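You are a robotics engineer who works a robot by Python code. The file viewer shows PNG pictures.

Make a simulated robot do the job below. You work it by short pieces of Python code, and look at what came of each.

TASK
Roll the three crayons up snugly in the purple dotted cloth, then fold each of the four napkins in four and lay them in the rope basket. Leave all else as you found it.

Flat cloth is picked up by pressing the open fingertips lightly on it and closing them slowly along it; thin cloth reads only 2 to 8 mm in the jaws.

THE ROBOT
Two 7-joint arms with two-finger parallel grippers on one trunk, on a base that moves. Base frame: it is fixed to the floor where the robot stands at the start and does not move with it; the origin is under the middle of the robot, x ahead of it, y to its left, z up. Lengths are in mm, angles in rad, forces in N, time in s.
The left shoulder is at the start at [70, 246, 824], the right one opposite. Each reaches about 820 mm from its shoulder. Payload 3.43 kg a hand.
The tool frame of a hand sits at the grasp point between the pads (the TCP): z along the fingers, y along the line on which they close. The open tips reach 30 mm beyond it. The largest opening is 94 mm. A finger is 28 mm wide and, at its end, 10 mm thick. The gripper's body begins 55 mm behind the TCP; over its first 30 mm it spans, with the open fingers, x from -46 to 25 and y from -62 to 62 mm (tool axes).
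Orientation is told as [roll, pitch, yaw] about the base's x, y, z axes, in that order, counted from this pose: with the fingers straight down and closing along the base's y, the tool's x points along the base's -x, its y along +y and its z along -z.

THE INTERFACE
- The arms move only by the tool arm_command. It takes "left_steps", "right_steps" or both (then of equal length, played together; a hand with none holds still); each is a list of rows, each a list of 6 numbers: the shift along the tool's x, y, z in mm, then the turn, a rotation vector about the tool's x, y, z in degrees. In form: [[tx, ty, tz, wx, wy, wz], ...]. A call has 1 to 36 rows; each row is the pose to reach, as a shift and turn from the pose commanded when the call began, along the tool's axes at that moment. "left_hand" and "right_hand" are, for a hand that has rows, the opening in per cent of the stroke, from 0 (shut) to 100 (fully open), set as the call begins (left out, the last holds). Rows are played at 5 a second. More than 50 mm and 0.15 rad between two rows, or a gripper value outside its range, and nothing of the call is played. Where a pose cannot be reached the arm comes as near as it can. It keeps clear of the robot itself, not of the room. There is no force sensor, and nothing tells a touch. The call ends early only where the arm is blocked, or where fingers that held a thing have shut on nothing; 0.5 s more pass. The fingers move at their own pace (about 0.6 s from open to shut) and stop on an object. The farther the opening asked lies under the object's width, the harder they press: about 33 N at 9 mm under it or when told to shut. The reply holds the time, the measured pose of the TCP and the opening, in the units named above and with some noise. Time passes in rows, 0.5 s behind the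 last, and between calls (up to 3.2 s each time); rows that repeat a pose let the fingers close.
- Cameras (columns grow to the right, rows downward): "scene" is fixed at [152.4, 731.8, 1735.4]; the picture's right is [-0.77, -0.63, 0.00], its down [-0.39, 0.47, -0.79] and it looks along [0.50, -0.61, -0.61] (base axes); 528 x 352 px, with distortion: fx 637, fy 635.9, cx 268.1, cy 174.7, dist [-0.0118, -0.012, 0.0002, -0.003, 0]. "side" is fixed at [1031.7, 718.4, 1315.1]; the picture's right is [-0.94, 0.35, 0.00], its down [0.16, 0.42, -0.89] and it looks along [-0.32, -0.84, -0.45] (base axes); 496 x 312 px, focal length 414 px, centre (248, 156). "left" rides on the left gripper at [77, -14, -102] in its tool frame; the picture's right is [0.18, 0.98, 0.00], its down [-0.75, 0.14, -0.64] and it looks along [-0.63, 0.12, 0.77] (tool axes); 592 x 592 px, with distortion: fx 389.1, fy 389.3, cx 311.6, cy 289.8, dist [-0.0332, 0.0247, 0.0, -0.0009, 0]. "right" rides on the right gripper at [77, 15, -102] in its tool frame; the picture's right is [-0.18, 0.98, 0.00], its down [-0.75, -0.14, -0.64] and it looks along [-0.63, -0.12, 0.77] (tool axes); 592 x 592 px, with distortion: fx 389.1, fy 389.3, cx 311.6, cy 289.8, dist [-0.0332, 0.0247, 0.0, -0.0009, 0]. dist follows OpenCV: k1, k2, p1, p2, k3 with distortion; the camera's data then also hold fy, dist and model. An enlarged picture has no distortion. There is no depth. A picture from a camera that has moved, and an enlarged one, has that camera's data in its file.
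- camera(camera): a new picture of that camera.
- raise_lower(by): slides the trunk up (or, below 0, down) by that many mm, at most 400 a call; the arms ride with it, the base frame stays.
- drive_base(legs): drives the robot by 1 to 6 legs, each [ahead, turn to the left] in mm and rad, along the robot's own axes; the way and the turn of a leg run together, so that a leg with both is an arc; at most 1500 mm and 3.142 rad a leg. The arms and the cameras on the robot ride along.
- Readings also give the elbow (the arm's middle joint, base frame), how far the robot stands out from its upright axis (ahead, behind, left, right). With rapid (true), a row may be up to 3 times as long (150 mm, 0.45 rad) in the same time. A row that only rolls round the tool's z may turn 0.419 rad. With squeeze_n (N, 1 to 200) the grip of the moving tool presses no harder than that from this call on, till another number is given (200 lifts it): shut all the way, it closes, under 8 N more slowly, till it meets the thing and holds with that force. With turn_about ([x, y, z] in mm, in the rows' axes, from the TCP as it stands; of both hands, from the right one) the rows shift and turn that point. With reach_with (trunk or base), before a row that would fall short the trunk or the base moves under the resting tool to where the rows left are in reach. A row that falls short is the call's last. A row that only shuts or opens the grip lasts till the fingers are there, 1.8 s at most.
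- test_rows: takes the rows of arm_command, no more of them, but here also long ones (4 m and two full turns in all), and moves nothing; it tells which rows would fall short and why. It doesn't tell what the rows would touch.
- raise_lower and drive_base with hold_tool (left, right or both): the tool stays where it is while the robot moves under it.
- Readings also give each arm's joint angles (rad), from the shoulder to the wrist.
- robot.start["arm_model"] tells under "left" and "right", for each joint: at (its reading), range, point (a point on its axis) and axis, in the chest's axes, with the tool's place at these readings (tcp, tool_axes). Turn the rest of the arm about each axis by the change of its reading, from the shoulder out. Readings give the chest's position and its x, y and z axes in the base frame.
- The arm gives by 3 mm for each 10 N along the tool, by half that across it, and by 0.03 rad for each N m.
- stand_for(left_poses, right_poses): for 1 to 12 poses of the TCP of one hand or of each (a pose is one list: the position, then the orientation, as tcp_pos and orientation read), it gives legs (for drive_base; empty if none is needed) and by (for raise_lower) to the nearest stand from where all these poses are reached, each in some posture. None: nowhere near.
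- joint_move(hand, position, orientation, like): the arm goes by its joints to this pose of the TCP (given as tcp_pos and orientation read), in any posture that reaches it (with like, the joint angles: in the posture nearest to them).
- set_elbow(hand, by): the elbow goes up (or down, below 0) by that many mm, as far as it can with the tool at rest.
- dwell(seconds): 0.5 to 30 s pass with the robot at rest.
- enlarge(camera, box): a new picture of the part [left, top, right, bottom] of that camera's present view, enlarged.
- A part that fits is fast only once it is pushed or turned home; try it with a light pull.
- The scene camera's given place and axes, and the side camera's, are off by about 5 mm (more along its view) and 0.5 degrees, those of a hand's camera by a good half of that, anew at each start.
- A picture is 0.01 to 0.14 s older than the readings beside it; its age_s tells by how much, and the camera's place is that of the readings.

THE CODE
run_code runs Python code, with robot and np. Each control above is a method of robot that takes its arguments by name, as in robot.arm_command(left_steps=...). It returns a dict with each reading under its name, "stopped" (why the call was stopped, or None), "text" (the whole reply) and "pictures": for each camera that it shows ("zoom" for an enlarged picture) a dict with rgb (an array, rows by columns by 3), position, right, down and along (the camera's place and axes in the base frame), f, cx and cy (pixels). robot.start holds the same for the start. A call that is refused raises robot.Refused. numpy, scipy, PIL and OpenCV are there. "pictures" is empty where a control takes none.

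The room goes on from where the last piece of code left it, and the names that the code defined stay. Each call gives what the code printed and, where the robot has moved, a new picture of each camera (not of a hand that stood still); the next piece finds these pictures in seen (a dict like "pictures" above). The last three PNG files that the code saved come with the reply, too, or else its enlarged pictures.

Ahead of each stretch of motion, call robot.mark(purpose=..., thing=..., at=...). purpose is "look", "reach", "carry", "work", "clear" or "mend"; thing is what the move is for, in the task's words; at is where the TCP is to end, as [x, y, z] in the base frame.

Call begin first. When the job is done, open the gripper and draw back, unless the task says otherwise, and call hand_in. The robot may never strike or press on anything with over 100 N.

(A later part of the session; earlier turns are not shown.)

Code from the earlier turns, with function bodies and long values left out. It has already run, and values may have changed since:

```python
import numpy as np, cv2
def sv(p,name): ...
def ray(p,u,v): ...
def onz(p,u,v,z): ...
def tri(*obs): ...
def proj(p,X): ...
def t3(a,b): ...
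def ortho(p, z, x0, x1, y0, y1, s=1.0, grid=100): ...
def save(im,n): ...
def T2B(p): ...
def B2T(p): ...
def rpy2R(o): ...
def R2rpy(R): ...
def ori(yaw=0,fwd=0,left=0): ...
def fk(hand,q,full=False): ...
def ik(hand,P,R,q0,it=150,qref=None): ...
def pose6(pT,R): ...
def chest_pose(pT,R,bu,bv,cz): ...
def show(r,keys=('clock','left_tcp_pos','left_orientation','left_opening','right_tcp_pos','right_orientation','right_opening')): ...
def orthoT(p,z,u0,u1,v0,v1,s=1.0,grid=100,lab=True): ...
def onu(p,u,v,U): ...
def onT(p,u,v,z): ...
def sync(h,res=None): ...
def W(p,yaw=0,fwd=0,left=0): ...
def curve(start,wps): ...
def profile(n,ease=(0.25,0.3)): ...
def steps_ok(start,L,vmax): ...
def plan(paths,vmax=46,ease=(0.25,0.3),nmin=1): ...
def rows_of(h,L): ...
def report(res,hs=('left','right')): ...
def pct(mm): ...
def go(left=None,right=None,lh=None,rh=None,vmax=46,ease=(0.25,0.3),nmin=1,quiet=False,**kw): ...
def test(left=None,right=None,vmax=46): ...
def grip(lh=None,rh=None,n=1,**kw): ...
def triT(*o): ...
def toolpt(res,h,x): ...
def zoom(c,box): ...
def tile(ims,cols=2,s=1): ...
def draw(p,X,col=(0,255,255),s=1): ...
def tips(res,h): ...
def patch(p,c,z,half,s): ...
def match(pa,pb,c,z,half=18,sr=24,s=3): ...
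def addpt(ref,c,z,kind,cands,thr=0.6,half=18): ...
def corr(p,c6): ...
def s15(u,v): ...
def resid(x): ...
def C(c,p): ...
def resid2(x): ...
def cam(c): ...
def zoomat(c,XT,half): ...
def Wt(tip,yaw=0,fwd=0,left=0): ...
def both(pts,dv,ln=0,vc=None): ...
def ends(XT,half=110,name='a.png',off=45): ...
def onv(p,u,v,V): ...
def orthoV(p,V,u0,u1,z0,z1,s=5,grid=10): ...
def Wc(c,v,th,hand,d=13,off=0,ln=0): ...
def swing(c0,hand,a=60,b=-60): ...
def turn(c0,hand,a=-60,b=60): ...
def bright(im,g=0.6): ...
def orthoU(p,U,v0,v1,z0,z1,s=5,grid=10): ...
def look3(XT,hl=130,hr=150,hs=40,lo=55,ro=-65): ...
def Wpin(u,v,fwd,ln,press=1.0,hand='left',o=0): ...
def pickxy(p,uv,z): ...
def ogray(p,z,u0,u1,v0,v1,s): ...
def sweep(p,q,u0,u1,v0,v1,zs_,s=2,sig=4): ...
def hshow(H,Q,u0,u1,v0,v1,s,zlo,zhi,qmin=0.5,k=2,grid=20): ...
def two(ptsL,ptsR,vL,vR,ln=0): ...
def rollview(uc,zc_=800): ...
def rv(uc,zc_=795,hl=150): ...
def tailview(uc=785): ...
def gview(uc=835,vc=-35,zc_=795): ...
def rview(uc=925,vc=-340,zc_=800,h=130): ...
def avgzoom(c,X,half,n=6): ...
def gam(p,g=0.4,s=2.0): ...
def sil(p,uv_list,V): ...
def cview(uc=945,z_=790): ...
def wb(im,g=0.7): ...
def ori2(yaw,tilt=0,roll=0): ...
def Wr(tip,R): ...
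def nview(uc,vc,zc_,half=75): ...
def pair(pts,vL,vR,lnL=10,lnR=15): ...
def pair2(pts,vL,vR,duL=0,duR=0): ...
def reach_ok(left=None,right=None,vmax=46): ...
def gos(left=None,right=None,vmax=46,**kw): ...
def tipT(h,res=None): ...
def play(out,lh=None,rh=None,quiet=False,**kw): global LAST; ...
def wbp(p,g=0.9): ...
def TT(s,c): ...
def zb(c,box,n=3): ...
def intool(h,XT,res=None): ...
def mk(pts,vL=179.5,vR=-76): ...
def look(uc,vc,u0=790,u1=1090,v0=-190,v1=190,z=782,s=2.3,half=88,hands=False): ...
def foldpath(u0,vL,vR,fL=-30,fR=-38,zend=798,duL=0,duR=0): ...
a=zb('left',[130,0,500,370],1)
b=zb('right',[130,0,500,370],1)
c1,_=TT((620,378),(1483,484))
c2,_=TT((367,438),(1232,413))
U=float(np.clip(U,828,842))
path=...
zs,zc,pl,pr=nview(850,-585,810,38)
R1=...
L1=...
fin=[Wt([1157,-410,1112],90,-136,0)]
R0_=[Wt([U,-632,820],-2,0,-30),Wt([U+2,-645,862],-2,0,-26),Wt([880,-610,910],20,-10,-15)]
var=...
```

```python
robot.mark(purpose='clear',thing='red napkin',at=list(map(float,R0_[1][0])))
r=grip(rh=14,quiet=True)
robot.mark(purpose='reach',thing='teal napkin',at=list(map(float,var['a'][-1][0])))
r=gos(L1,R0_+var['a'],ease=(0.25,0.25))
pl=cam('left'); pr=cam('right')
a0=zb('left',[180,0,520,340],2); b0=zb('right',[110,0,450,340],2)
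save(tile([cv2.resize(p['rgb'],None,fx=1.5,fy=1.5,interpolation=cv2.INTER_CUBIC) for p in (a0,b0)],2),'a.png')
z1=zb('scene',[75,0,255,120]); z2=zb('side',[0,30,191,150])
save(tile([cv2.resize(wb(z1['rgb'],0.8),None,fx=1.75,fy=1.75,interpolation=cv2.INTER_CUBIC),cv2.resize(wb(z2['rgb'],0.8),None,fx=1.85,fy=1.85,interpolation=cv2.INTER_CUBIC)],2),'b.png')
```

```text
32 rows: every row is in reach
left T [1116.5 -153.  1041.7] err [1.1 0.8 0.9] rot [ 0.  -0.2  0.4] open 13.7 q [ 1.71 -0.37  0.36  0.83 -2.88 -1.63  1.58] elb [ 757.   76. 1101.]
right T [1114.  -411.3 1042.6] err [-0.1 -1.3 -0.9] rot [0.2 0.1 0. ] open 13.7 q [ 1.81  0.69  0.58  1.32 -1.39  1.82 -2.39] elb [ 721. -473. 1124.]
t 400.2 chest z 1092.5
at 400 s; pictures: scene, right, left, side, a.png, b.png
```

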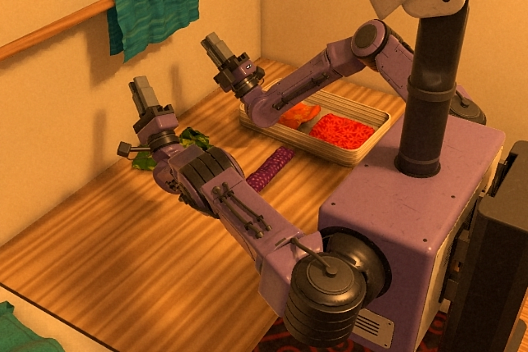

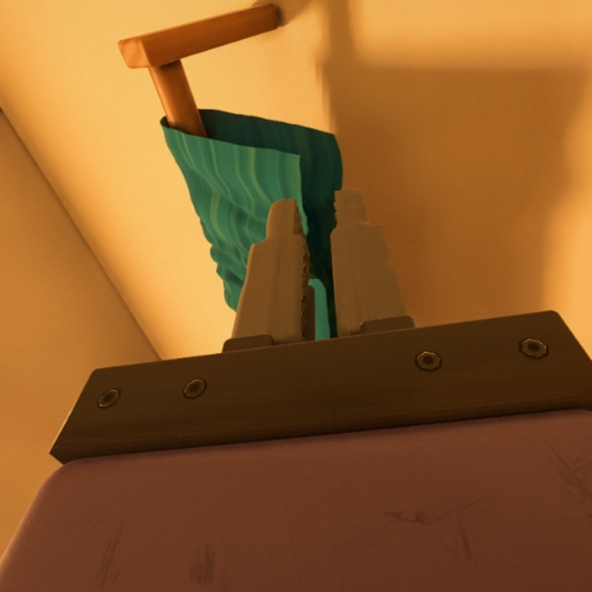

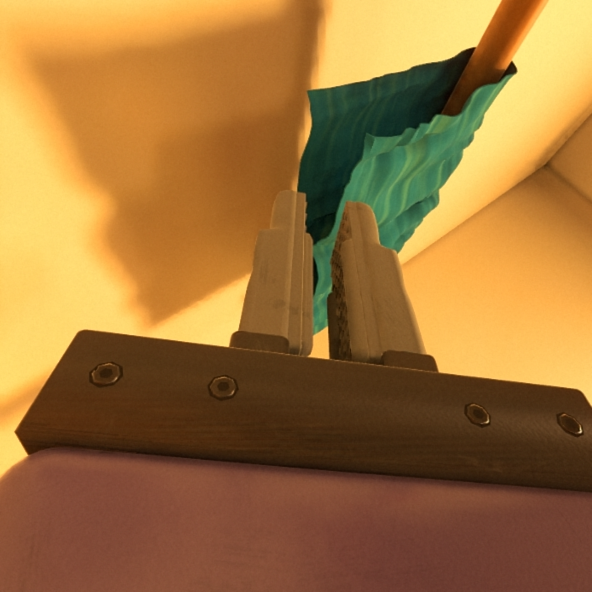

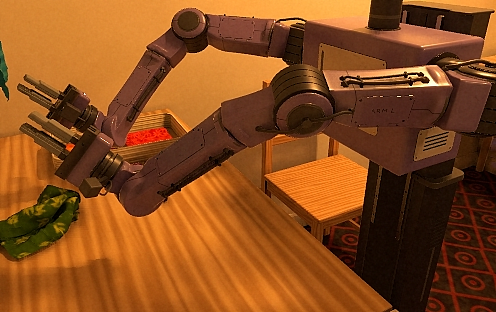

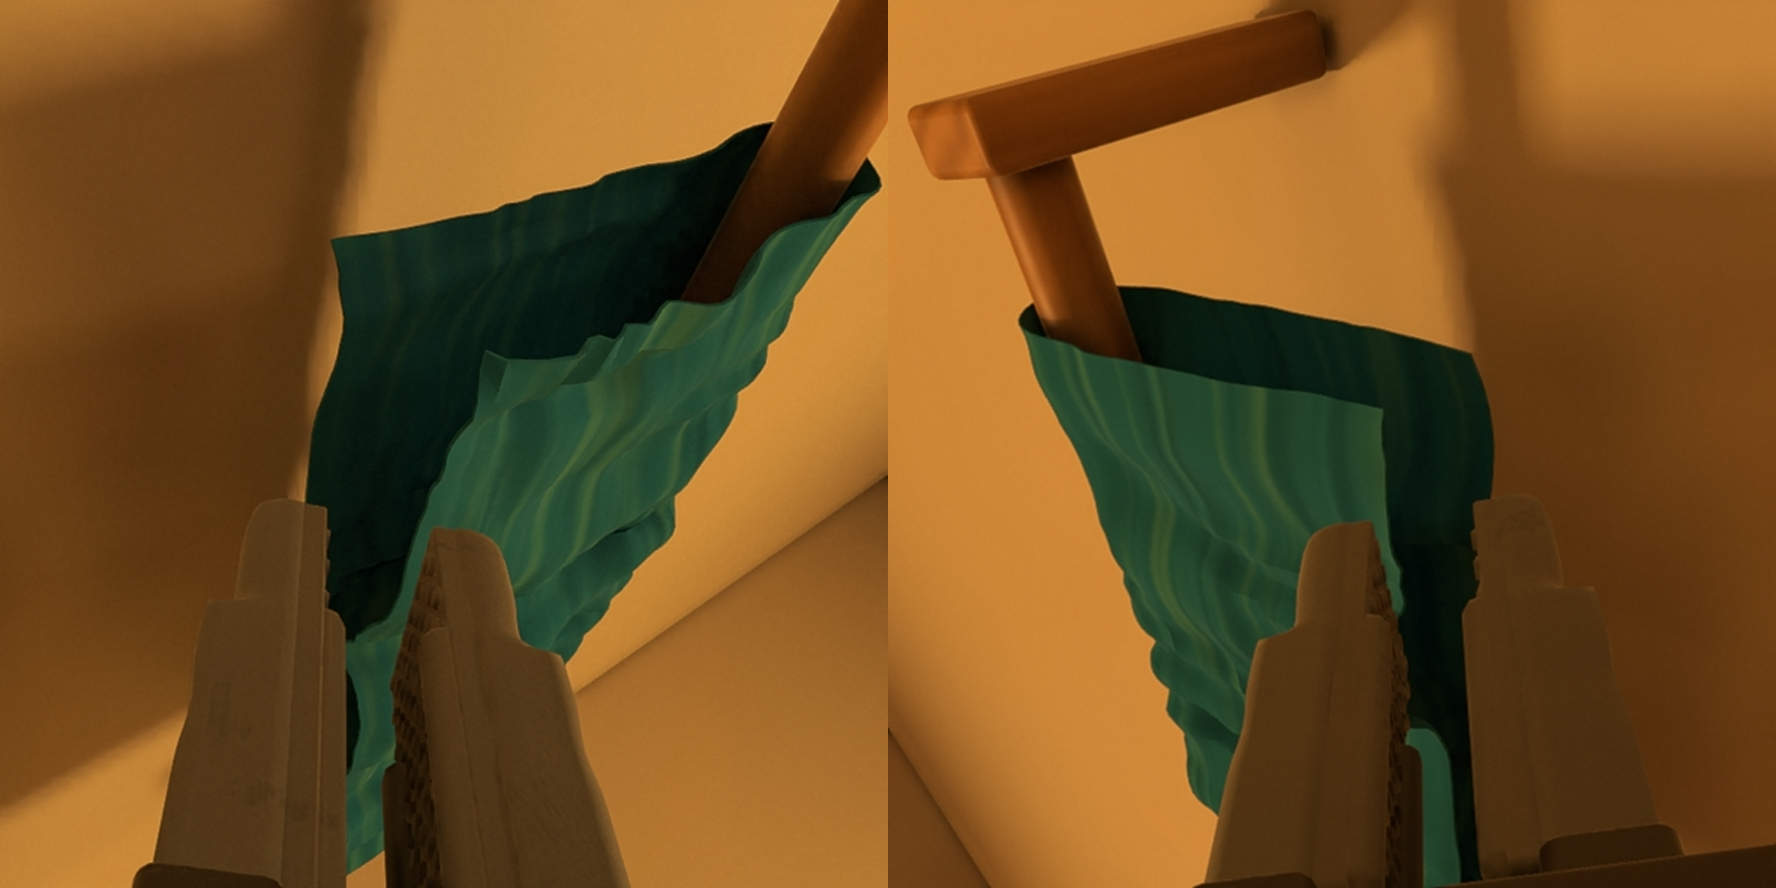

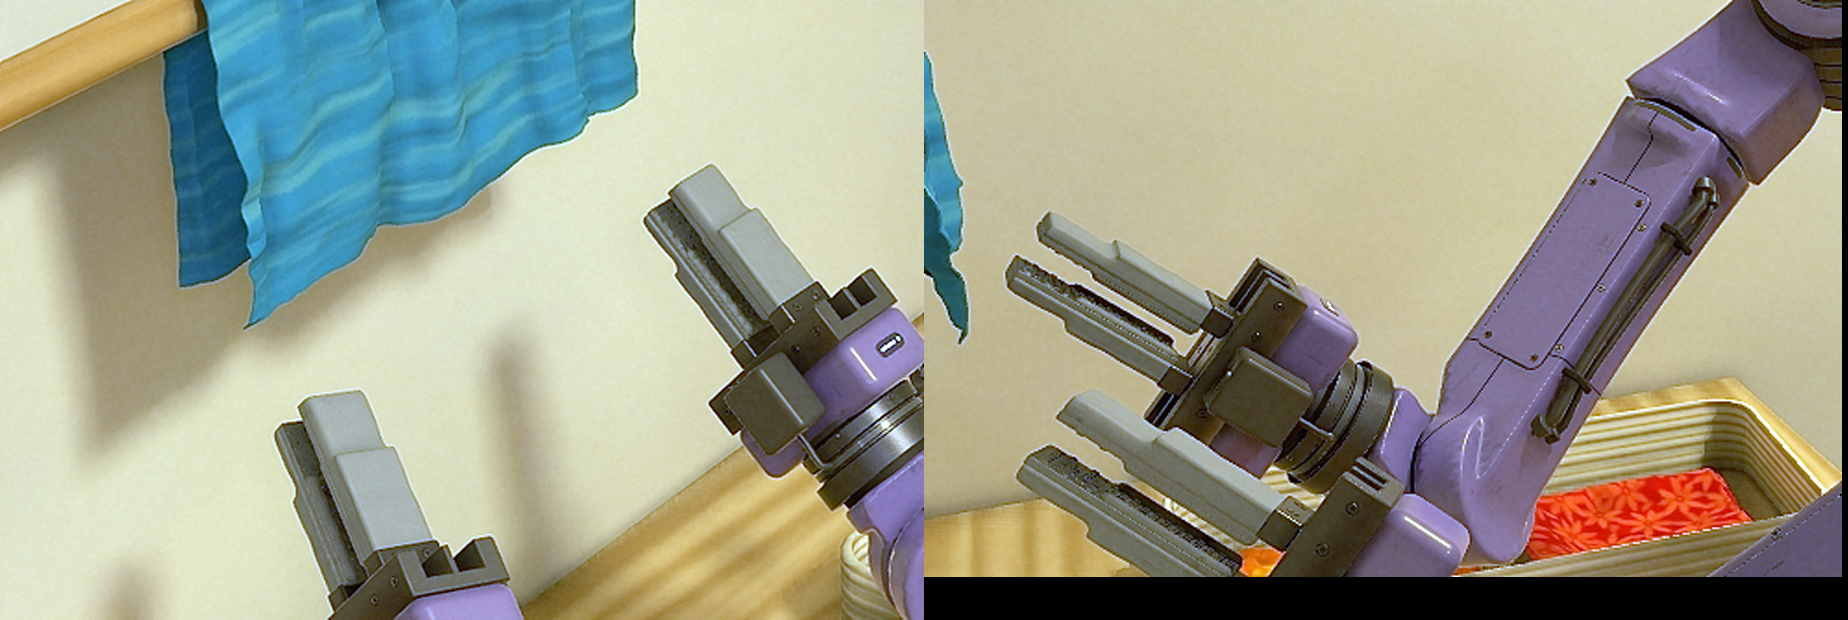

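```python
print('L',triT((a0,486/1.5,351/1.5),(z1,246/1.75,328/1.75)),triT((a0,486/1.5,351/1.5),(z2,36/1.85,343/1.85)))
print('R',triT((b0,(1383-888)/1.5,408/1.5),(z1,637/1.75,94/1.75)))
print('Lb',triT((a0,332/1.5,239/1.5),(z1,179/1.75,287/1.75)))
for V_ in (-415,-425,-435): print(onv(b0,(1383-888)/1.5,408/1.5,V_),onv(b0,(1473-888)/1.5,354/1.5,V_))
# bottom edge of front flap near left corner
print(triT((a0,472/1.5,420/1.5),(z1,275/1.75,306/1.75)),triT((a0,440/1.5,470/1.5),(z1,305/1.75,290/1.75)))
```

```text
L (array([1156.2, -146.1, 1099.6]), [0.1, 0.1]) (array([1157.8, -147. , 1100.4]), [1.0, 1.0])
R (array([1166.1, -423.4, 1099.3]), [1.9, 1.9])
Lb (array([1198.7, -153. , 1103.5]), [0.9, 0.9])
[1183.  -415.  1120.7] [1213.7 -415.  1121.3]
[1164.7 -425.  1099.7] [1191.4 -425.  1100.2]
[1146.3 -435.  1078.7] [1169.1 -435.  1079.2]
(array([1155.9, -162.3, 1102.8]), [0.7, 0.7]) (array([1157.4, -178.8, 1103. ]), [3.2, 3.2])
at 400 s; pictures: none, as the robot has not moved
```

```python
gL=[Wt([1152,-164,1080],-90,-135,20),Wt([1156,-164,1100],-90,-136,20),Wt([1156,-164,1120],-90,-136,20)]
gR=[Wt([1159,-409,1080],90,-135,0),Wt([1163,-409,1099],90,-136,0),Wt([1163,-409,1118],90,-136,0)]
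def mk2(pts,vL=-163,vR=-412):
    L=[Wt([u,vL+dv,z],-90,f,ll) for (u,z,f,dv,ll,lr) in pts]
    R=[Wt([u,vR+dv,z],90,f,-lr) for (u,z,f,dv,ll,lr) in pts]
    return L,R
o2={
'A':[(1128,1075,-124,0,20,0),(1062,1055,-95,0,20,0),(985,1072,-58,15,20,4),(925,1105,-30,110,20,8),(885,1114,-19,230,18,10),(872,1112,-17,290,16,10)],
'B':[(1135,1070,-124,0,20,0),(1085,1030,-95,0,20,0),(1010,1040,-58,15,20,4),(940,1095,-30,110,20,8),(885,1114,-19,230,18,10),(872,1112,-17,290,16,10)],
'C':[(1125,1090,-124,0,20,0),(1050,1085,-95,0,20,0),(975,1105,-58,15,20,4),(920,1115,-30,110,20,8),(885,1114,-19,230,18,10),(872,1112,-17,290,16,10)],
}
for k,p_ in o2.items():
    L,R=mk2(p_); print(k,end=' '); test(gL+L,gR+R,46)
```

```text
A 24 rows: right hand would fall short: row 15, 16, 17, 18, 19, 20, 21, 22, 23, 24 (row 15: the arm would meet the robot's body; short by 29.0 mm and 0.122 rad; another posture of the arm reaches the last pose; with reach_with the robot looks for a place from which the rows are in reach)
B 24 rows: right hand would fall short: row 16, 17, 18, 19, 20, 21, 22, 23, 24 (row 16: the arm would meet the robot's body; short by 39.0 mm and 0.122 rad; another posture of the arm reaches the last pose; with reach_with the robot looks for a place from which the rows are in reach)
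C 24 rows: right hand would fall short: row 14, 15, 16, 17, 18, 19, 20, 21, 22, 23, 24 (row 14: the arm would meet the robot's body; short by 19.0 mm and 0.157 rad; another posture of the arm reaches the last pose; with reach_with the robot looks for a place from which the rows are in reach)
at 400 s; pictures: scene, side
```

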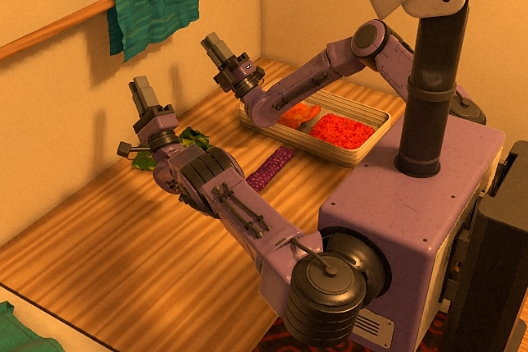

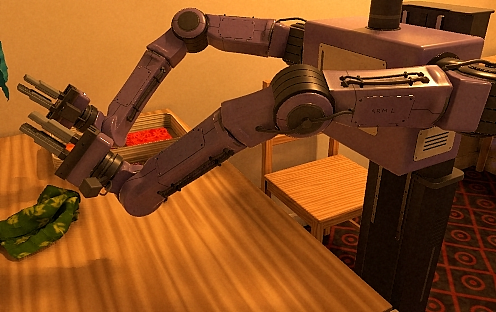

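```python
import io,contextlib,itertools,re
def qtest(left=None,right=None,vmax=46):
    with contextlib.redirect_stdout(io.StringIO()):
        res=test(left,right,vmax)
    return res['text']
lay=[(845,1088,-15),(828,1066,-11),(872,1032,-7),(952,977,-4),(1026,917,-7),(1064,878,-11),(960,893,-24),(865,821,-38),(848,798,-38)]
base={'A':[(1128,1075,0),(1062,1055,0),(985,1072,15),(925,1105,110),(885,1114,230),(872,1112,290)],
      'B':[(1135,1070,0),(1085,1030,0),(1010,1040,15),(940,1095,110),(885,1114,230),(872,1112,290)],
      'E':[(1135,1075,0),(1090,1045,10),(1030,1060,60),(970,1100,160),(910,1114,250),(872,1112,290)]}
fw={'n':[-124,-95,-58,-30,-19,-17],'fast':[-115,-70,-35,-20,-17,-17],'slow':[-130,-115,-90,-55,-28,-17]}
ok=[]
for bk,fk_,ln in itertools.product(base,fw,(-20,0,20,35)):
    lns=[ln*0.5,ln,ln,ln*0.5+5,10,10]
    R=[Wt([u,-412+dv,z],90,f,-l) for (u,z,dv),f,l in zip(base[bk],fw[fk_],lns)]
    t=qtest(right=gR+R)
    m=re.search(r'\(row \d+: ([^;]*);',t)
    print(bk,fk_,ln,'OK' if 'every row' in t else m.group(0) if m else t[:80])
    if 'every row' in t: ok.append((bk,fk_,ln))
```

```text
A n -20 (row 14: joint 1, 7 at its end (1 is at the shoulder);
A n 0 (row 14: the arm would meet the robot's body;
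A n 20 (row 17: the arm would meet the robot's body;
A n 35 (row 19: the arm would meet the robot's body;
A fast -20 (row 19: the arm would meet the robot's body;
A fast 0 (row 21: the arm would meet the robot's body;
A fast 20 OK
A fast 35 (row 26: the arm would meet the robot's body;
A slow -20 (row 12: joint 1, 7 at its end (1 is at the shoulder);
A slow 0 (row 11: the arm would meet the robot's body;
A slow 20 (row 13: the arm would meet the robot's body;
A slow 35 (row 16: the arm would meet the robot's body;
B n -20 (row 15: joint 1, 7 at its end (1 is at the shoulder);
B n 0 (row 15: the arm would meet the robot's body;
B n 20 (row 17: the arm would meet the robot's body;
B n 35 (row 20: the arm would meet the robot's body;
B fast -20 (row 22: the arm would meet the robot's body;
B fast 0 OK
B fast 20 OK
B fast 35 (row 26: the arm would meet the robot's body;
B slow -20 (row 13: joint 1, 7 at its end (1 is at the shoulder);
B slow 0 (row 12: the arm would meet the robot's body;
B slow 20 (row 14: the arm would meet the robot's body;
B slow 35 (row 17: joint 1 at its end (1 is at the shoulder);
E n -20 (row 15: joint 1, 7 at its end (1 is at the shoulder);
E n 0 (row 15: the arm would meet the robot's body;
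E n 20 OK
E n 35 (row 20: the arm would meet the robot's body;
E fast -20 (row 17: joint 7 at its end (1 is at the shoulder);
E fast 0 OK
E fast 20 OK
E fast 35 (row 25: the arm would meet the robot's body;
E slow -20 (row 14: joint 1, 7 at its end (1 is at the shoulder);
E slow 0 (row 12: joint 1, 7 at its end (1 is at the shoulder);
E slow 20 (row 13: the arm would meet the robot's body;
E slow 35 (row 16: the arm would meet the robot's body;
at 400 s; pictures: scene, side
```

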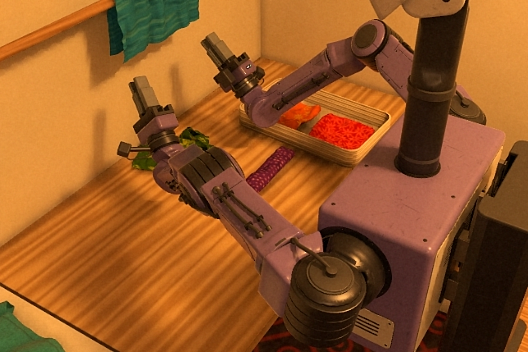

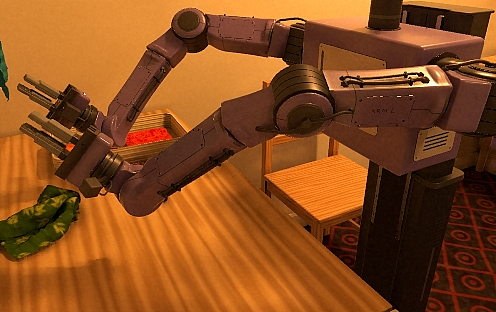

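```python
def build(bk,fk_,ln,vL=-163,vR=-412):
    lns=[ln*0.5,ln,ln,ln*0.5+5,11,11]; lls=[20,20,20,19,17,15]
    R=[Wt([u,vR+dv,z],90,f,-l) for (u,z,dv),f,l in zip(base[bk],fw[fk_],lns)]
    L=[Wt([u,vL+dv,z],-90,f,l) for (u,z,dv),f,l in zip(base[bk],fw[fk_],lls)]
    return L,R
fw['mid']=[-120,-84,-48,-25,-18,-17]
P=pair(lay,128,-128,12,11)
for key in [('E','n',20),('E','n',12),('E','mid',12),('E','mid',20),('B','fast',10),('B','mid',12),('B','mid',20),('A','fast',20)]:
    L,R=build(*key)
    t1=qtest(gL+L,gR+R); t2=qtest(right=gR+R+P['right']+[Wt([830,-135,838],86,-28,-9),Wt([860,-80,872],45,-12,-4),Wt([902,-8,850],3,0,0),Wt([902,-8,780],0,0,0)])
    print(key,t1[:150],'|',t2[:200])
```

```text
('E', 'n', 20) left hand would fall short: row 17, 18, 19, 20, 21, 22, 23, 24 (row 17: joint 1, 5 at its end (1 is at the shoulder); short by 39.0 mm and 0.14 rad; a | right hand would fall short: row 19, 20, 21, 22, 23, 24, 25, 26, 27, 28, 29, 30, 31, 32, 33, 34, 35, 36 (row 19: the arm would meet the other arm; short by 96.0 mm and 0.07 rad; the last pose is in re
('E', 'n', 12) left hand would fall short: row 16, 17, 18, 19, 20, 21, 22, 23 (row 16: joint 1, 5 at its end (1 is at the shoulder); short by 29.0 mm and 0.105 rad;  | right hand would fall short: row 13, 14, 15, 16, 17, 18, 19, 20, 21, 22, 23, 24, 25, 26, 27, 28, 29, 30, 31, 32, 33, 34, 35, 36 (row 13: the arm would meet the robot's body; short by 63.0 mm and 0.209
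('E', 'mid', 12) left hand would fall short: row 15 (row 15: the arm would meet the robot's body; short by 17.0 mm and 0.105 rad; another posture of the arm reaches th | right hand would fall short: row 19, 20, 21, 22, 23, 24, 25, 26, 27, 28, 29, 30, 31, 32, 33, 34, 35, 36 (row 19: the arm would meet the other arm; short by 93.0 mm and 0.07 rad; the last pose is in re
('E', 'mid', 20) left hand would fall short: row 15 (row 15: the arm would meet the robot's body; short by 4.0 mm and 0.017 rad; another posture of the arm reaches the | right hand would fall short: row 19, 20, 21, 22, 23, 24, 25, 26, 27, 28, 29, 30, 31, 32, 33, 34, 35, 36 (row 19: the arm would meet the other arm; short by 84.0 mm and 0.035 rad; the last pose is in r
('B', 'fast', 10) left hand would fall short: row 3 (row 3: joint 2, 5 at its end (1 is at the shoulder); short by 9.0 mm and 0.017 rad; another posture of the arm reac | right hand would fall short: row 19, 20, 21, 22, 23, 24, 25, 26, 27, 28, 29, 30, 31, 32, 33, 34, 35, 36 (row 19: the arm would meet the other arm; short by 47.0 mm and 0.0 rad; the last pose is in rea
('B', 'mid', 12) right hand would fall short: row 21, 22, 23, 24, 25, 26, 27, 28, 29, 30 (row 21: the arm would meet the robot's body; short by 29.0 mm and 0.087 rad;  | right hand would fall short: row 13, 14, 15, 16, 17, 18, 19, 20, 21, 22, 23, 24, 25, 26, 27, 28, 29, 30, 31, 32, 33, 34, 35, 36 (row 13: the arm would meet the robot's body; short by 61.0 mm and 0.14 
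('B', 'mid', 20) every row is in reach | right hand would fall short: row 19, 20, 21, 22, 23, 24, 25, 26, 27, 28, 29, 30, 31, 32, 33, 34, 35, 36 (row 19: the arm would meet the other arm; short by 48.0 mm and 0.017 rad; the last pose is in r
('A', 'fast', 20) every row is in reach | right hand would fall short: row 19, 20, 21, 22, 23, 24, 25, 26, 27, 28, 29, 30, 31, 32, 33, 34, 35, 36 (row 19: the arm would meet the other arm; short by 47.0 mm and 0.0 rad; the last pose is in rea
at 400 s; pictures: scene, side
```

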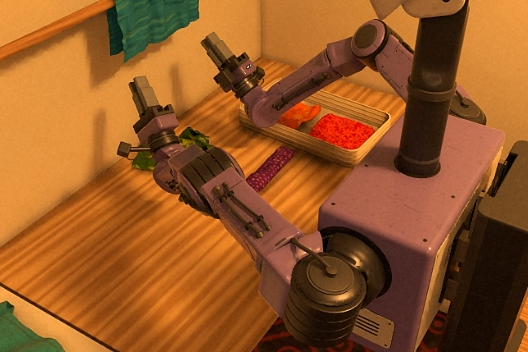

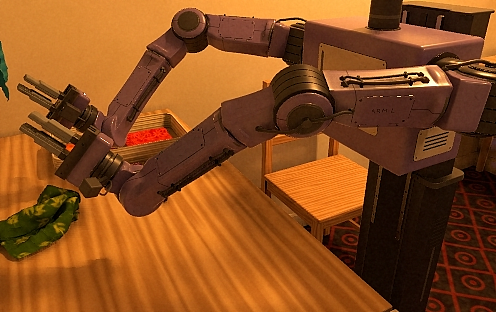

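```python
base['F']=[(1133,1072,0),(1078,1040,0),(1003,1052,15),(937,1095,110),(890,1110,230),(872,1108,290)]
fw['mf']=[-118,-77,-42,-22,-17,-17]
lay2=[(845,1088,-15),(828,1066,-11),(872,1032,-7),(952,977,-4),(1026,917,-7),(1064,878,-11),(960,893,-22),(865,821,-30),(850,798,-30)]
P=pair(lay2,128,-128,12,11)
for key in [('B','mid',20),('A','fast',20),('B','mf',20),('F','mf',20),('F','mf',15),('F','fast',20),('F','mid',20),('F','mf',25)]:
    L,R=build(*key)
    t1=qtest(gL+L,gR+R); t2=qtest(gL+L+P['left'],gR+R+P['right'])
    f=lambda t:'OK' if 'every row' in t else re.findall(r'(left|right) hand would fall short: row (\d+)[^(]*\(row \d+: ([^;]*); short by ([\d.]+)',t)
    print(key,f(t1),'|',f(t2))
```

```text
('B', 'mid', 20) OK | OK
('A', 'fast', 20) OK | OK
('B', 'mf', 20) [('left', '3', 'joint 2, 5 at its end (1 is at the shoulder)', '9.0')] | OK
('F', 'mf', 20) OK | OK
('F', 'mf', 15) OK | OK
('F', 'fast', 20) [('left', '3', 'joint 2, 5 at its end (1 is at the shoulder)', '9.0')] | OK
('F', 'mid', 20) OK | OK
('F', 'mf', 25) [('left', '3', 'joint 2, 5 at its end (1 is at the shoulder)', '9.0'), ('right', '24', "the arm would meet the robot's body", '20.0')] | [('right', '17', "the arm would meet the robot's body", '8.0')]
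at 400 s; pictures: scene, side
```

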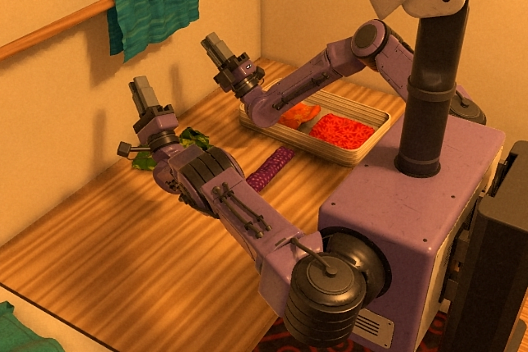

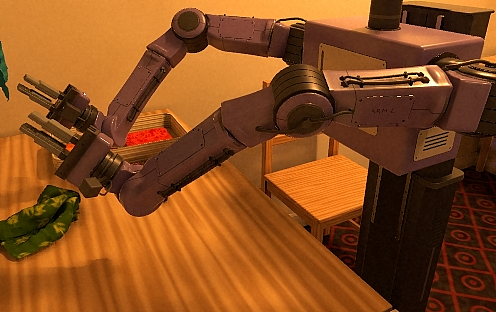

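```python
gL=[Wt([1152,-165,1080],-90,-132,23),Wt([1156,-165,1100],-90,-132,25),Wt([1156,-165,1120],-90,-132,25)]
gR=[Wt([1159,-409,1080],90,-134,0),Wt([1163,-409,1099],90,-135,0),Wt([1163,-409,1118],90,-135,0)]
robot.mark(purpose='reach',thing='teal napkin',at=list(map(float,gR[-1][0])))
r=gos(left=gL,right=gR,lh=38,rh=38,vmax=16)
a=zb('left',[200,70,440,310],1); b=zb('right',[190,70,430,310],1)
save(tile([cv2.resize(p['rgb'],None,fx=1.5,fy=1.5,interpolation=cv2.INTER_CUBIC) for p in (a,b)],2),'a.png')
print(intool('left',[1156.5,-146.5,1100]),intool('right',[1165,-424,1099]))
```

```text
6 rows: left hand would fall short: row 3, 4, 5, 6 (row 3: the arm would meet the robot's body; short by 3.0 mm and 0.0 rad; another posture of the arm reaches the last pose; with reach_with the robot looks for a place from which the rows are in reach)
Traceback (most recent call last):
  File "code198", line 4, in <module>
    r=gos(left=gL,right=gR,lh=38,rh=38,vmax=16)
  File "code155", line 23, in gos
    if not reach_ok(left,right,vmax): raise RuntimeError('not in reach')
                                      ^^^^^^^^^^^^^^^^^^^^^^^^^^^^^^^^^^
RuntimeError: not in reach
at 400 s; pictures: scene, side
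```

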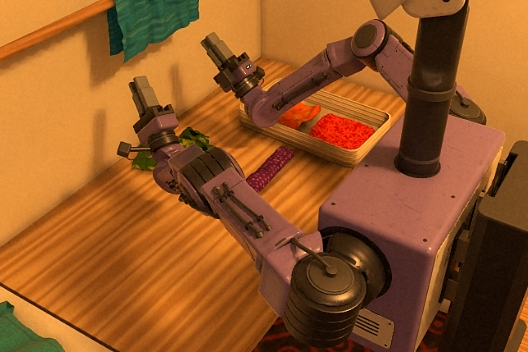

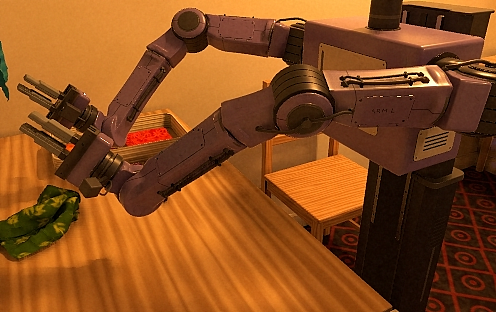

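```python
f=lambda t:'OK' if 'every row' in t else re.findall(r'(left|right) hand would fall short: row (\d+)[^(]*\(row \d+: ([^;]*); short by ([\d.]+)',t)
for ln in (10,15,20,30,38):
    for fd in (-124,-131,-138,-145):
        gl=[Wt([1152,-165,1080],-90,(fd-133)/2,(ln+20)/2),Wt([1156,-165,1100],-90,fd,ln),Wt([1156,-165,1120],-90,fd,ln)]
        print(ln,fd,f(qtest(gl,gR,16)))
```

```text
10 -124 OK
10 -131 OK
10 -138 [('left', '2', 'joint 2, 5 at its end (1 is at the shoulder)', '3.0')]
10 -145 [('left', '3', 'joint 2, 5 at its end (1 is at the shoulder)', '10.0')]
15 -124 OK
15 -131 OK
15 -138 [('left', '3', 'joint 2, 5 at its end (1 is at the shoulder)', '14.0')]
15 -145 [('left', '2', 'joint 2, 5 at its end (1 is at the shoulder)', '5.0')]
20 -124 OK
20 -131 OK
20 -138 [('left', '3', 'joint 2, 5 at its end (1 is at the shoulder)', '14.0')]
20 -145 [('left', '2', 'joint 2, 5 at its end (1 is at the shoulder)', '8.0')]
30 -124 [('left', '4', "the arm would meet the robot's body", '12.0')]
30 -131 [('left', '3', "the arm would meet the robot's body", '13.0')]
30 -138 [('left', '2', 'joint 2, 5 at its end (1 is at the shoulder)', '5.0')]
30 -145 [('left', '3', 'joint 2, 5 at its end (1 is at the shoulder)', '11.0')]
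38 -124 [('left', '3', "the arm would meet the robot's body", '3.0')]
38 -131 [('left', '3', 'joint 2, 5 at its end (1 is at the shoulder)', '6.0')]
38 -138 [('left', '3', 'joint 2, 5 at its end (1 is at the shoulder)', '7.0')]
38 -145 [('left', '3', 'joint 2, 5 at its end (1 is at the shoulder)', '7.0')]
at 400 s; pictures: scene, side
```

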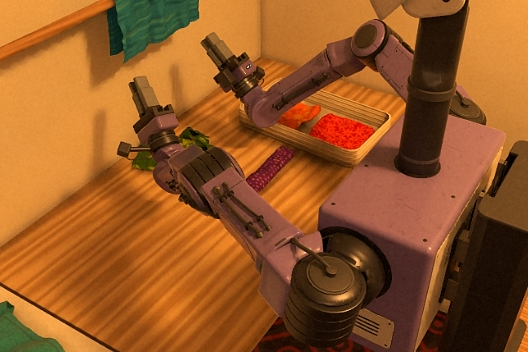

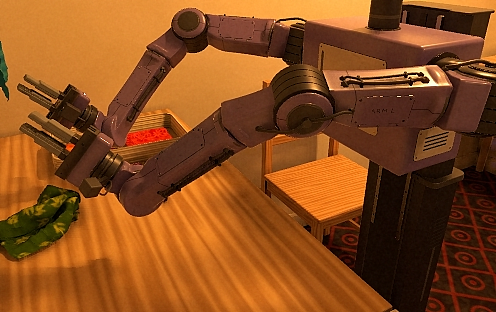

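```python
gL=[Wt([1152,-163,1080],-90,-131,17),Wt([1156,-163,1100],-90,-129,15),Wt([1156,-163,1120],-90,-129,15)]
r=gos(left=gL,right=gR,lh=38,rh=38,vmax=16)
a=zb('left',[200,70,440,310],1); b=zb('right',[190,70,430,310],1)
save(tile([cv2.resize(p['rgb'],None,fx=1.5,fy=1.5,interpolation=cv2.INTER_CUBIC) for p in (a,b)],2),'a.png')
print(intool('left',[1156.5,-146.5,1100]),intool('right',[1165,-424,1099]))
print(proj(a,T2B([1156.5,-146.5,1100]))*1.5,proj(b,T2B([1165,-424,1099]))*1.5+[888,0])
```

```text
6 rows: every row is in reach
left T [1134.  -154.  1102.2] err [0.5 1.2 0.4] rot [ 0.2 -0.2  0.3] open 37.6 q [ 1.85 -0.39  0.4   0.85 -2.77 -1.48  1.49] elb [ 750.   71. 1139.]
right T [1141.9 -410.7 1095.3] err [ 0.1 -1.7 -1.5] rot [0.1 0.1 0.1] open 37.6 q [ 1.87  0.64  0.59  1.22 -1.3   1.7  -2.3 ] elb [ 727. -461. 1140.]
t 401.9 chest z 1092.5
[ 11.3 -16.   13.6] [13.4 13.6 19. ]
[[291.48237532 553.1688211 ]] [[1485.7510386   496.21910742]]
at 402 s; pictures: scene, right, left, side, a.png
```

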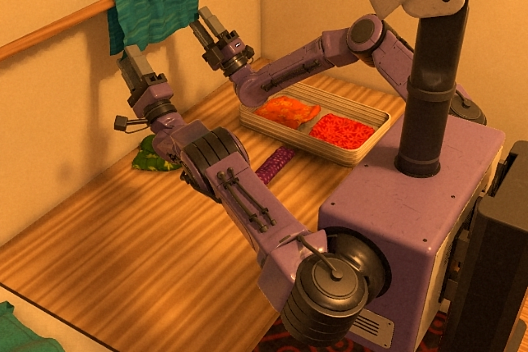

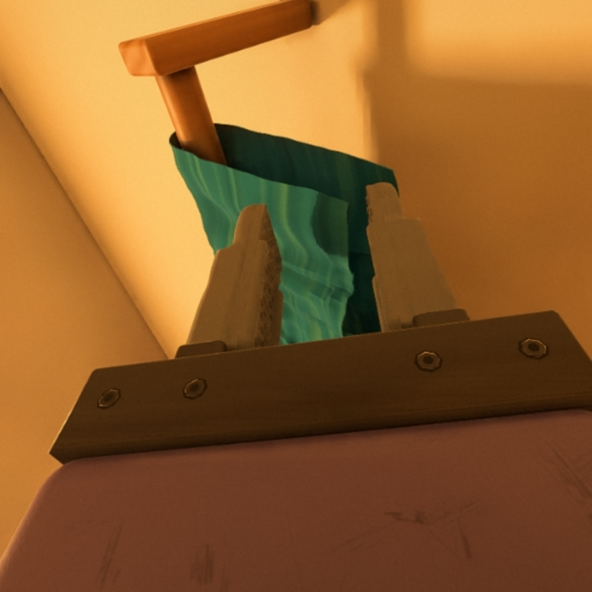

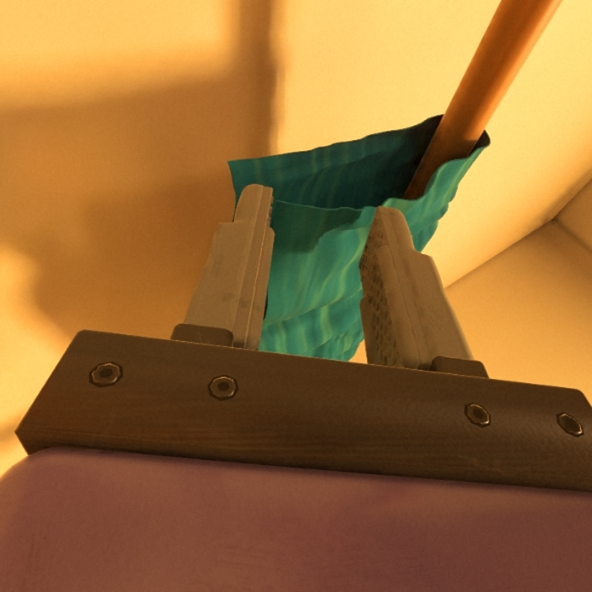

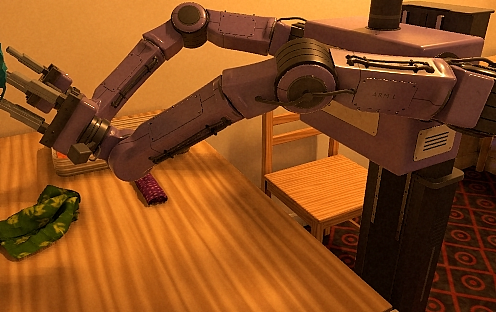

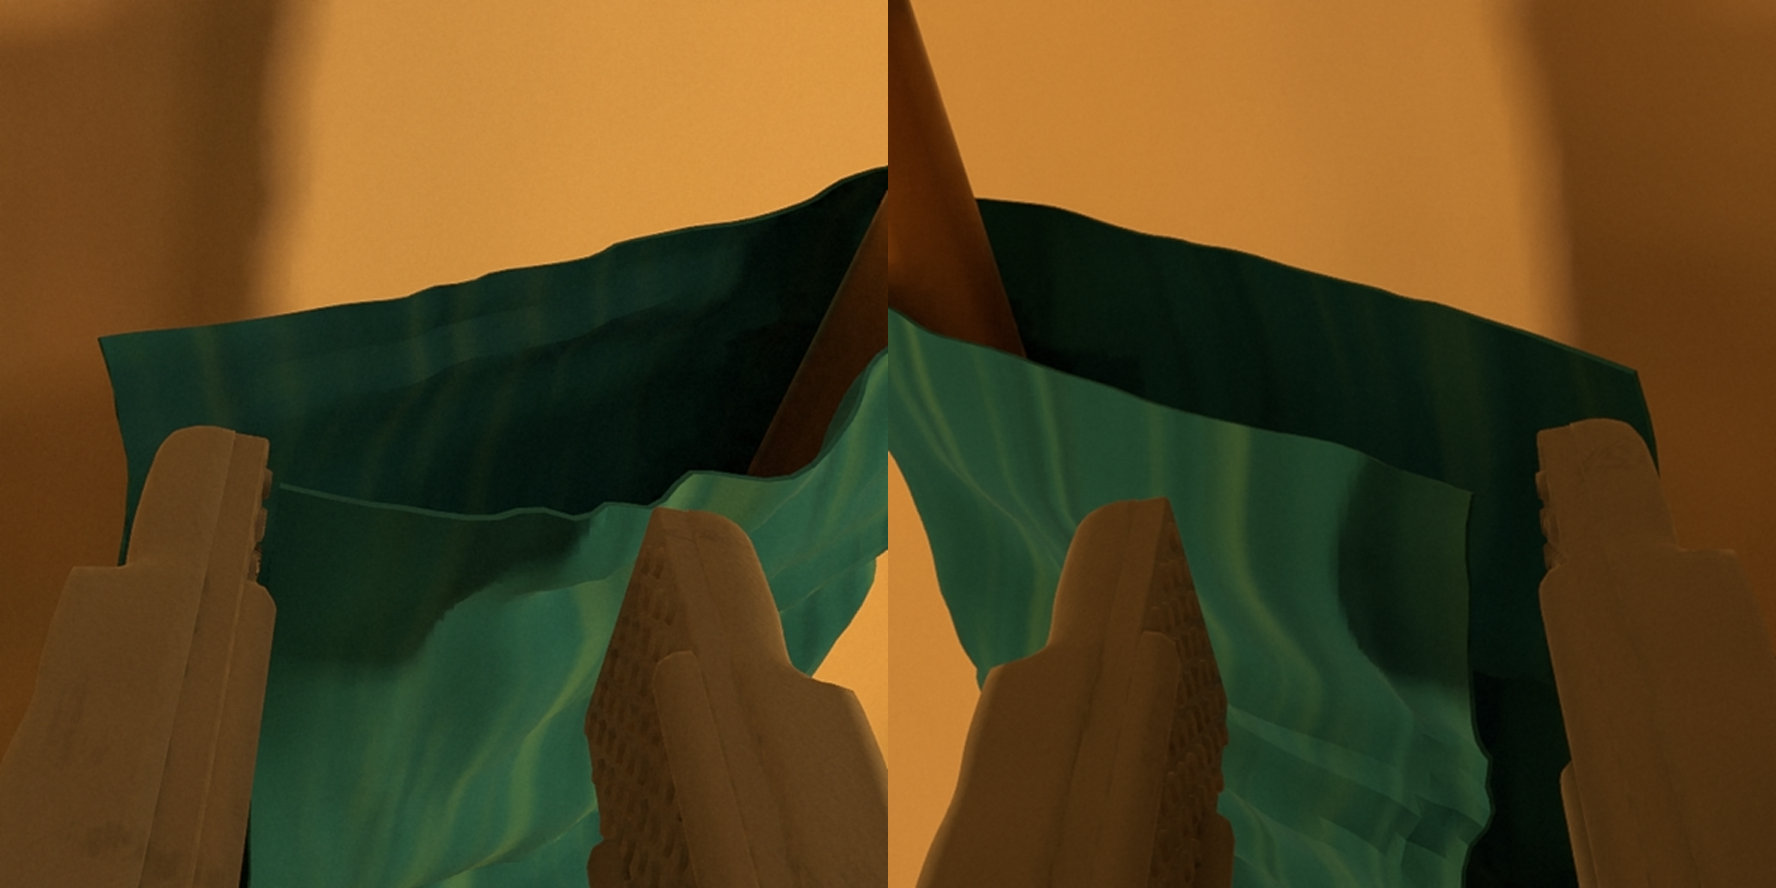

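```python
cL,e=triT((a,280/1.5,485/1.5),(a0,486/1.5,351/1.5)); print(cL,e,intool('left',cL))
cR,e=triT((b,(1471-888)/1.5,493/1.5),(b0,(1383-888)/1.5,408/1.5)); print(cR,e,intool('right',cR))
for V_ in (-140,-144,-148,-152): X=onv(a,280/1.5,485/1.5,V_); print(X,intool('left',X))
z1=zb('scene',[95,25,185,85]); z2=zb('side',[0,50,95,110])
save(tile([cv2.resize(wb(z1['rgb'],0.8),None,fx=1.75,fy=1.75,interpolation=cv2.INTER_CUBIC),cv2.resize(wb(z2['rgb'],0.8),None,fx=1.85,fy=1.85,interpolation=cv2.INTER_CUBIC)],2),'b.png')
```

```text
[1159.2 -145.  1101.2] [3.1, 3.1] [ 13.5 -16.8  16. ]
[1163.9 -425.1 1099.4] [0.4, 0.4] [14.5 12.6 18.5]
[1158.8 -140.  1099.5] [ 17.9 -17.9  13.3]
[1162.3 -144.  1102.3] [ 15.2 -17.9  18.7]
[1165.8 -148.  1105. ] [ 12.5 -18.   24. ]
[1169.2 -152.  1107.8] [  9.8 -17.9  29.3]
at 402 s; pictures: b.png
```

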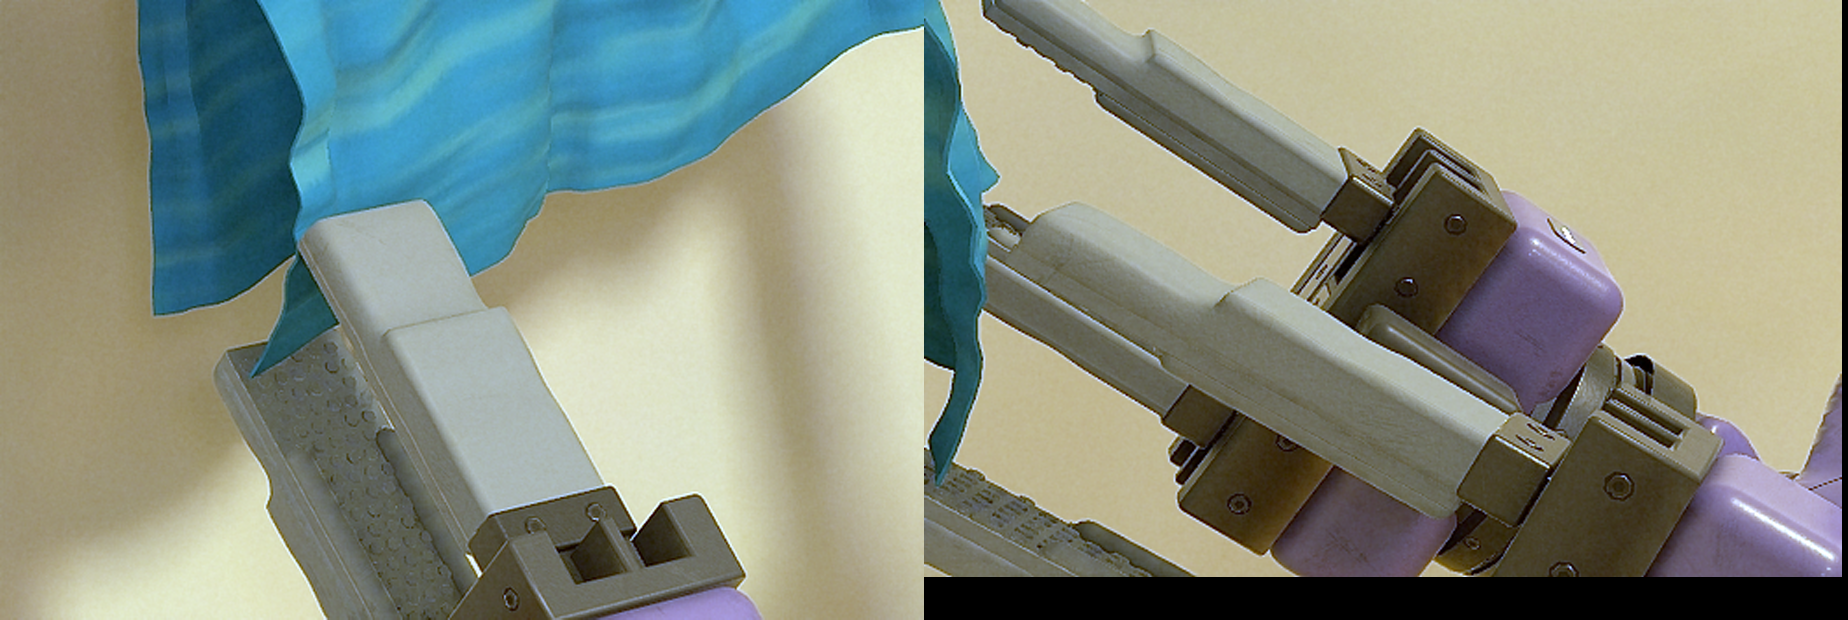

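```python
r=gos(left=[Wt([1158,-163,1116],-90,-129,15),Wt([1161.5,-163,1120],-90,-129,15)],right=[Wt([1164,-409,1119],90,-135,0),Wt([1165,-409,1120.5],90,-135,0)],vmax=5)
a=zb('left',[200,70,440,310],1); b=zb('right',[190,70,430,310],1)
r=grip(lh=0,rh=0,squeeze_n=20)
a2=zb('left',[200,70,440,310],1); b2=zb('right',[190,70,430,310],1)
save(tile([p['rgb'] for p in (a,b,a2,b2)],2),'a.png')
z1=zb('scene',[95,25,185,85]); z2=zb('side',[0,50,95,110])
save(tile([cv2.resize(wb(z1['rgb'],0.8),None,fx=1.75,fy=1.75,interpolation=cv2.INTER_CUBIC),cv2.resize(wb(z2['rgb'],0.8),None,fx=1.85,fy=1.85,interpolation=cv2.INTER_CUBIC)],2),'b.png')
for key in [('F','mid',20),('F','mf',20),('F','mf',15),('B','mid',20),('A','fast',20)]:
    L,R=build(*key,vL=-162,vR=-411)
    print(key,f(qtest(L,R,42)),f(qtest(L+P['left'],R+P['right'])))
```

```text
3 rows: every row is in reach
left T [1139.9 -154.5 1102.3] err [0.9 0.8 0.5] rot [ 0.2 -0.2  0.3] open 37.6 q [ 1.83 -0.39  0.39  0.8  -2.78 -1.45  1.49] elb [ 751.   69. 1132.]
right T [1143.2 -410.7 1097.8] err [-0.6 -1.7 -1.5] rot [0.1 0.1 0.1] open 37.6 q [ 1.87  0.64  0.59  1.21 -1.3   1.69 -2.3 ] elb [ 727. -460. 1140.]
t 403.3 chest z 1092.5
left T [1140.5 -154.6 1101.8] err [1.5 0.7 0. ] rot [ 0.2 -0.1  0.3] open 1.9 q [ 1.82 -0.4   0.38  0.8  -2.78 -1.45  1.49] elb [ 751.   69. 1132.]
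right T [1144.2 -411.  1097.9] err [ 0.4 -2.  -1.4] rot [0.2 0.2 0.1] open 1.9 q [ 1.87  0.63  0.59  1.21 -1.29  1.69 -2.29] elb [ 728. -460. 1140.]
t 405.3 chest z 1092.5
('F', 'mid', 20) OK OK
('F', 'mf', 20) OK OK
('F', 'mf', 15) OK OK
('B', 'mid', 20) OK OK
('A', 'fast', 20) OK OK
at 405 s; pictures: scene, right, left, side, a.png, b.png
```

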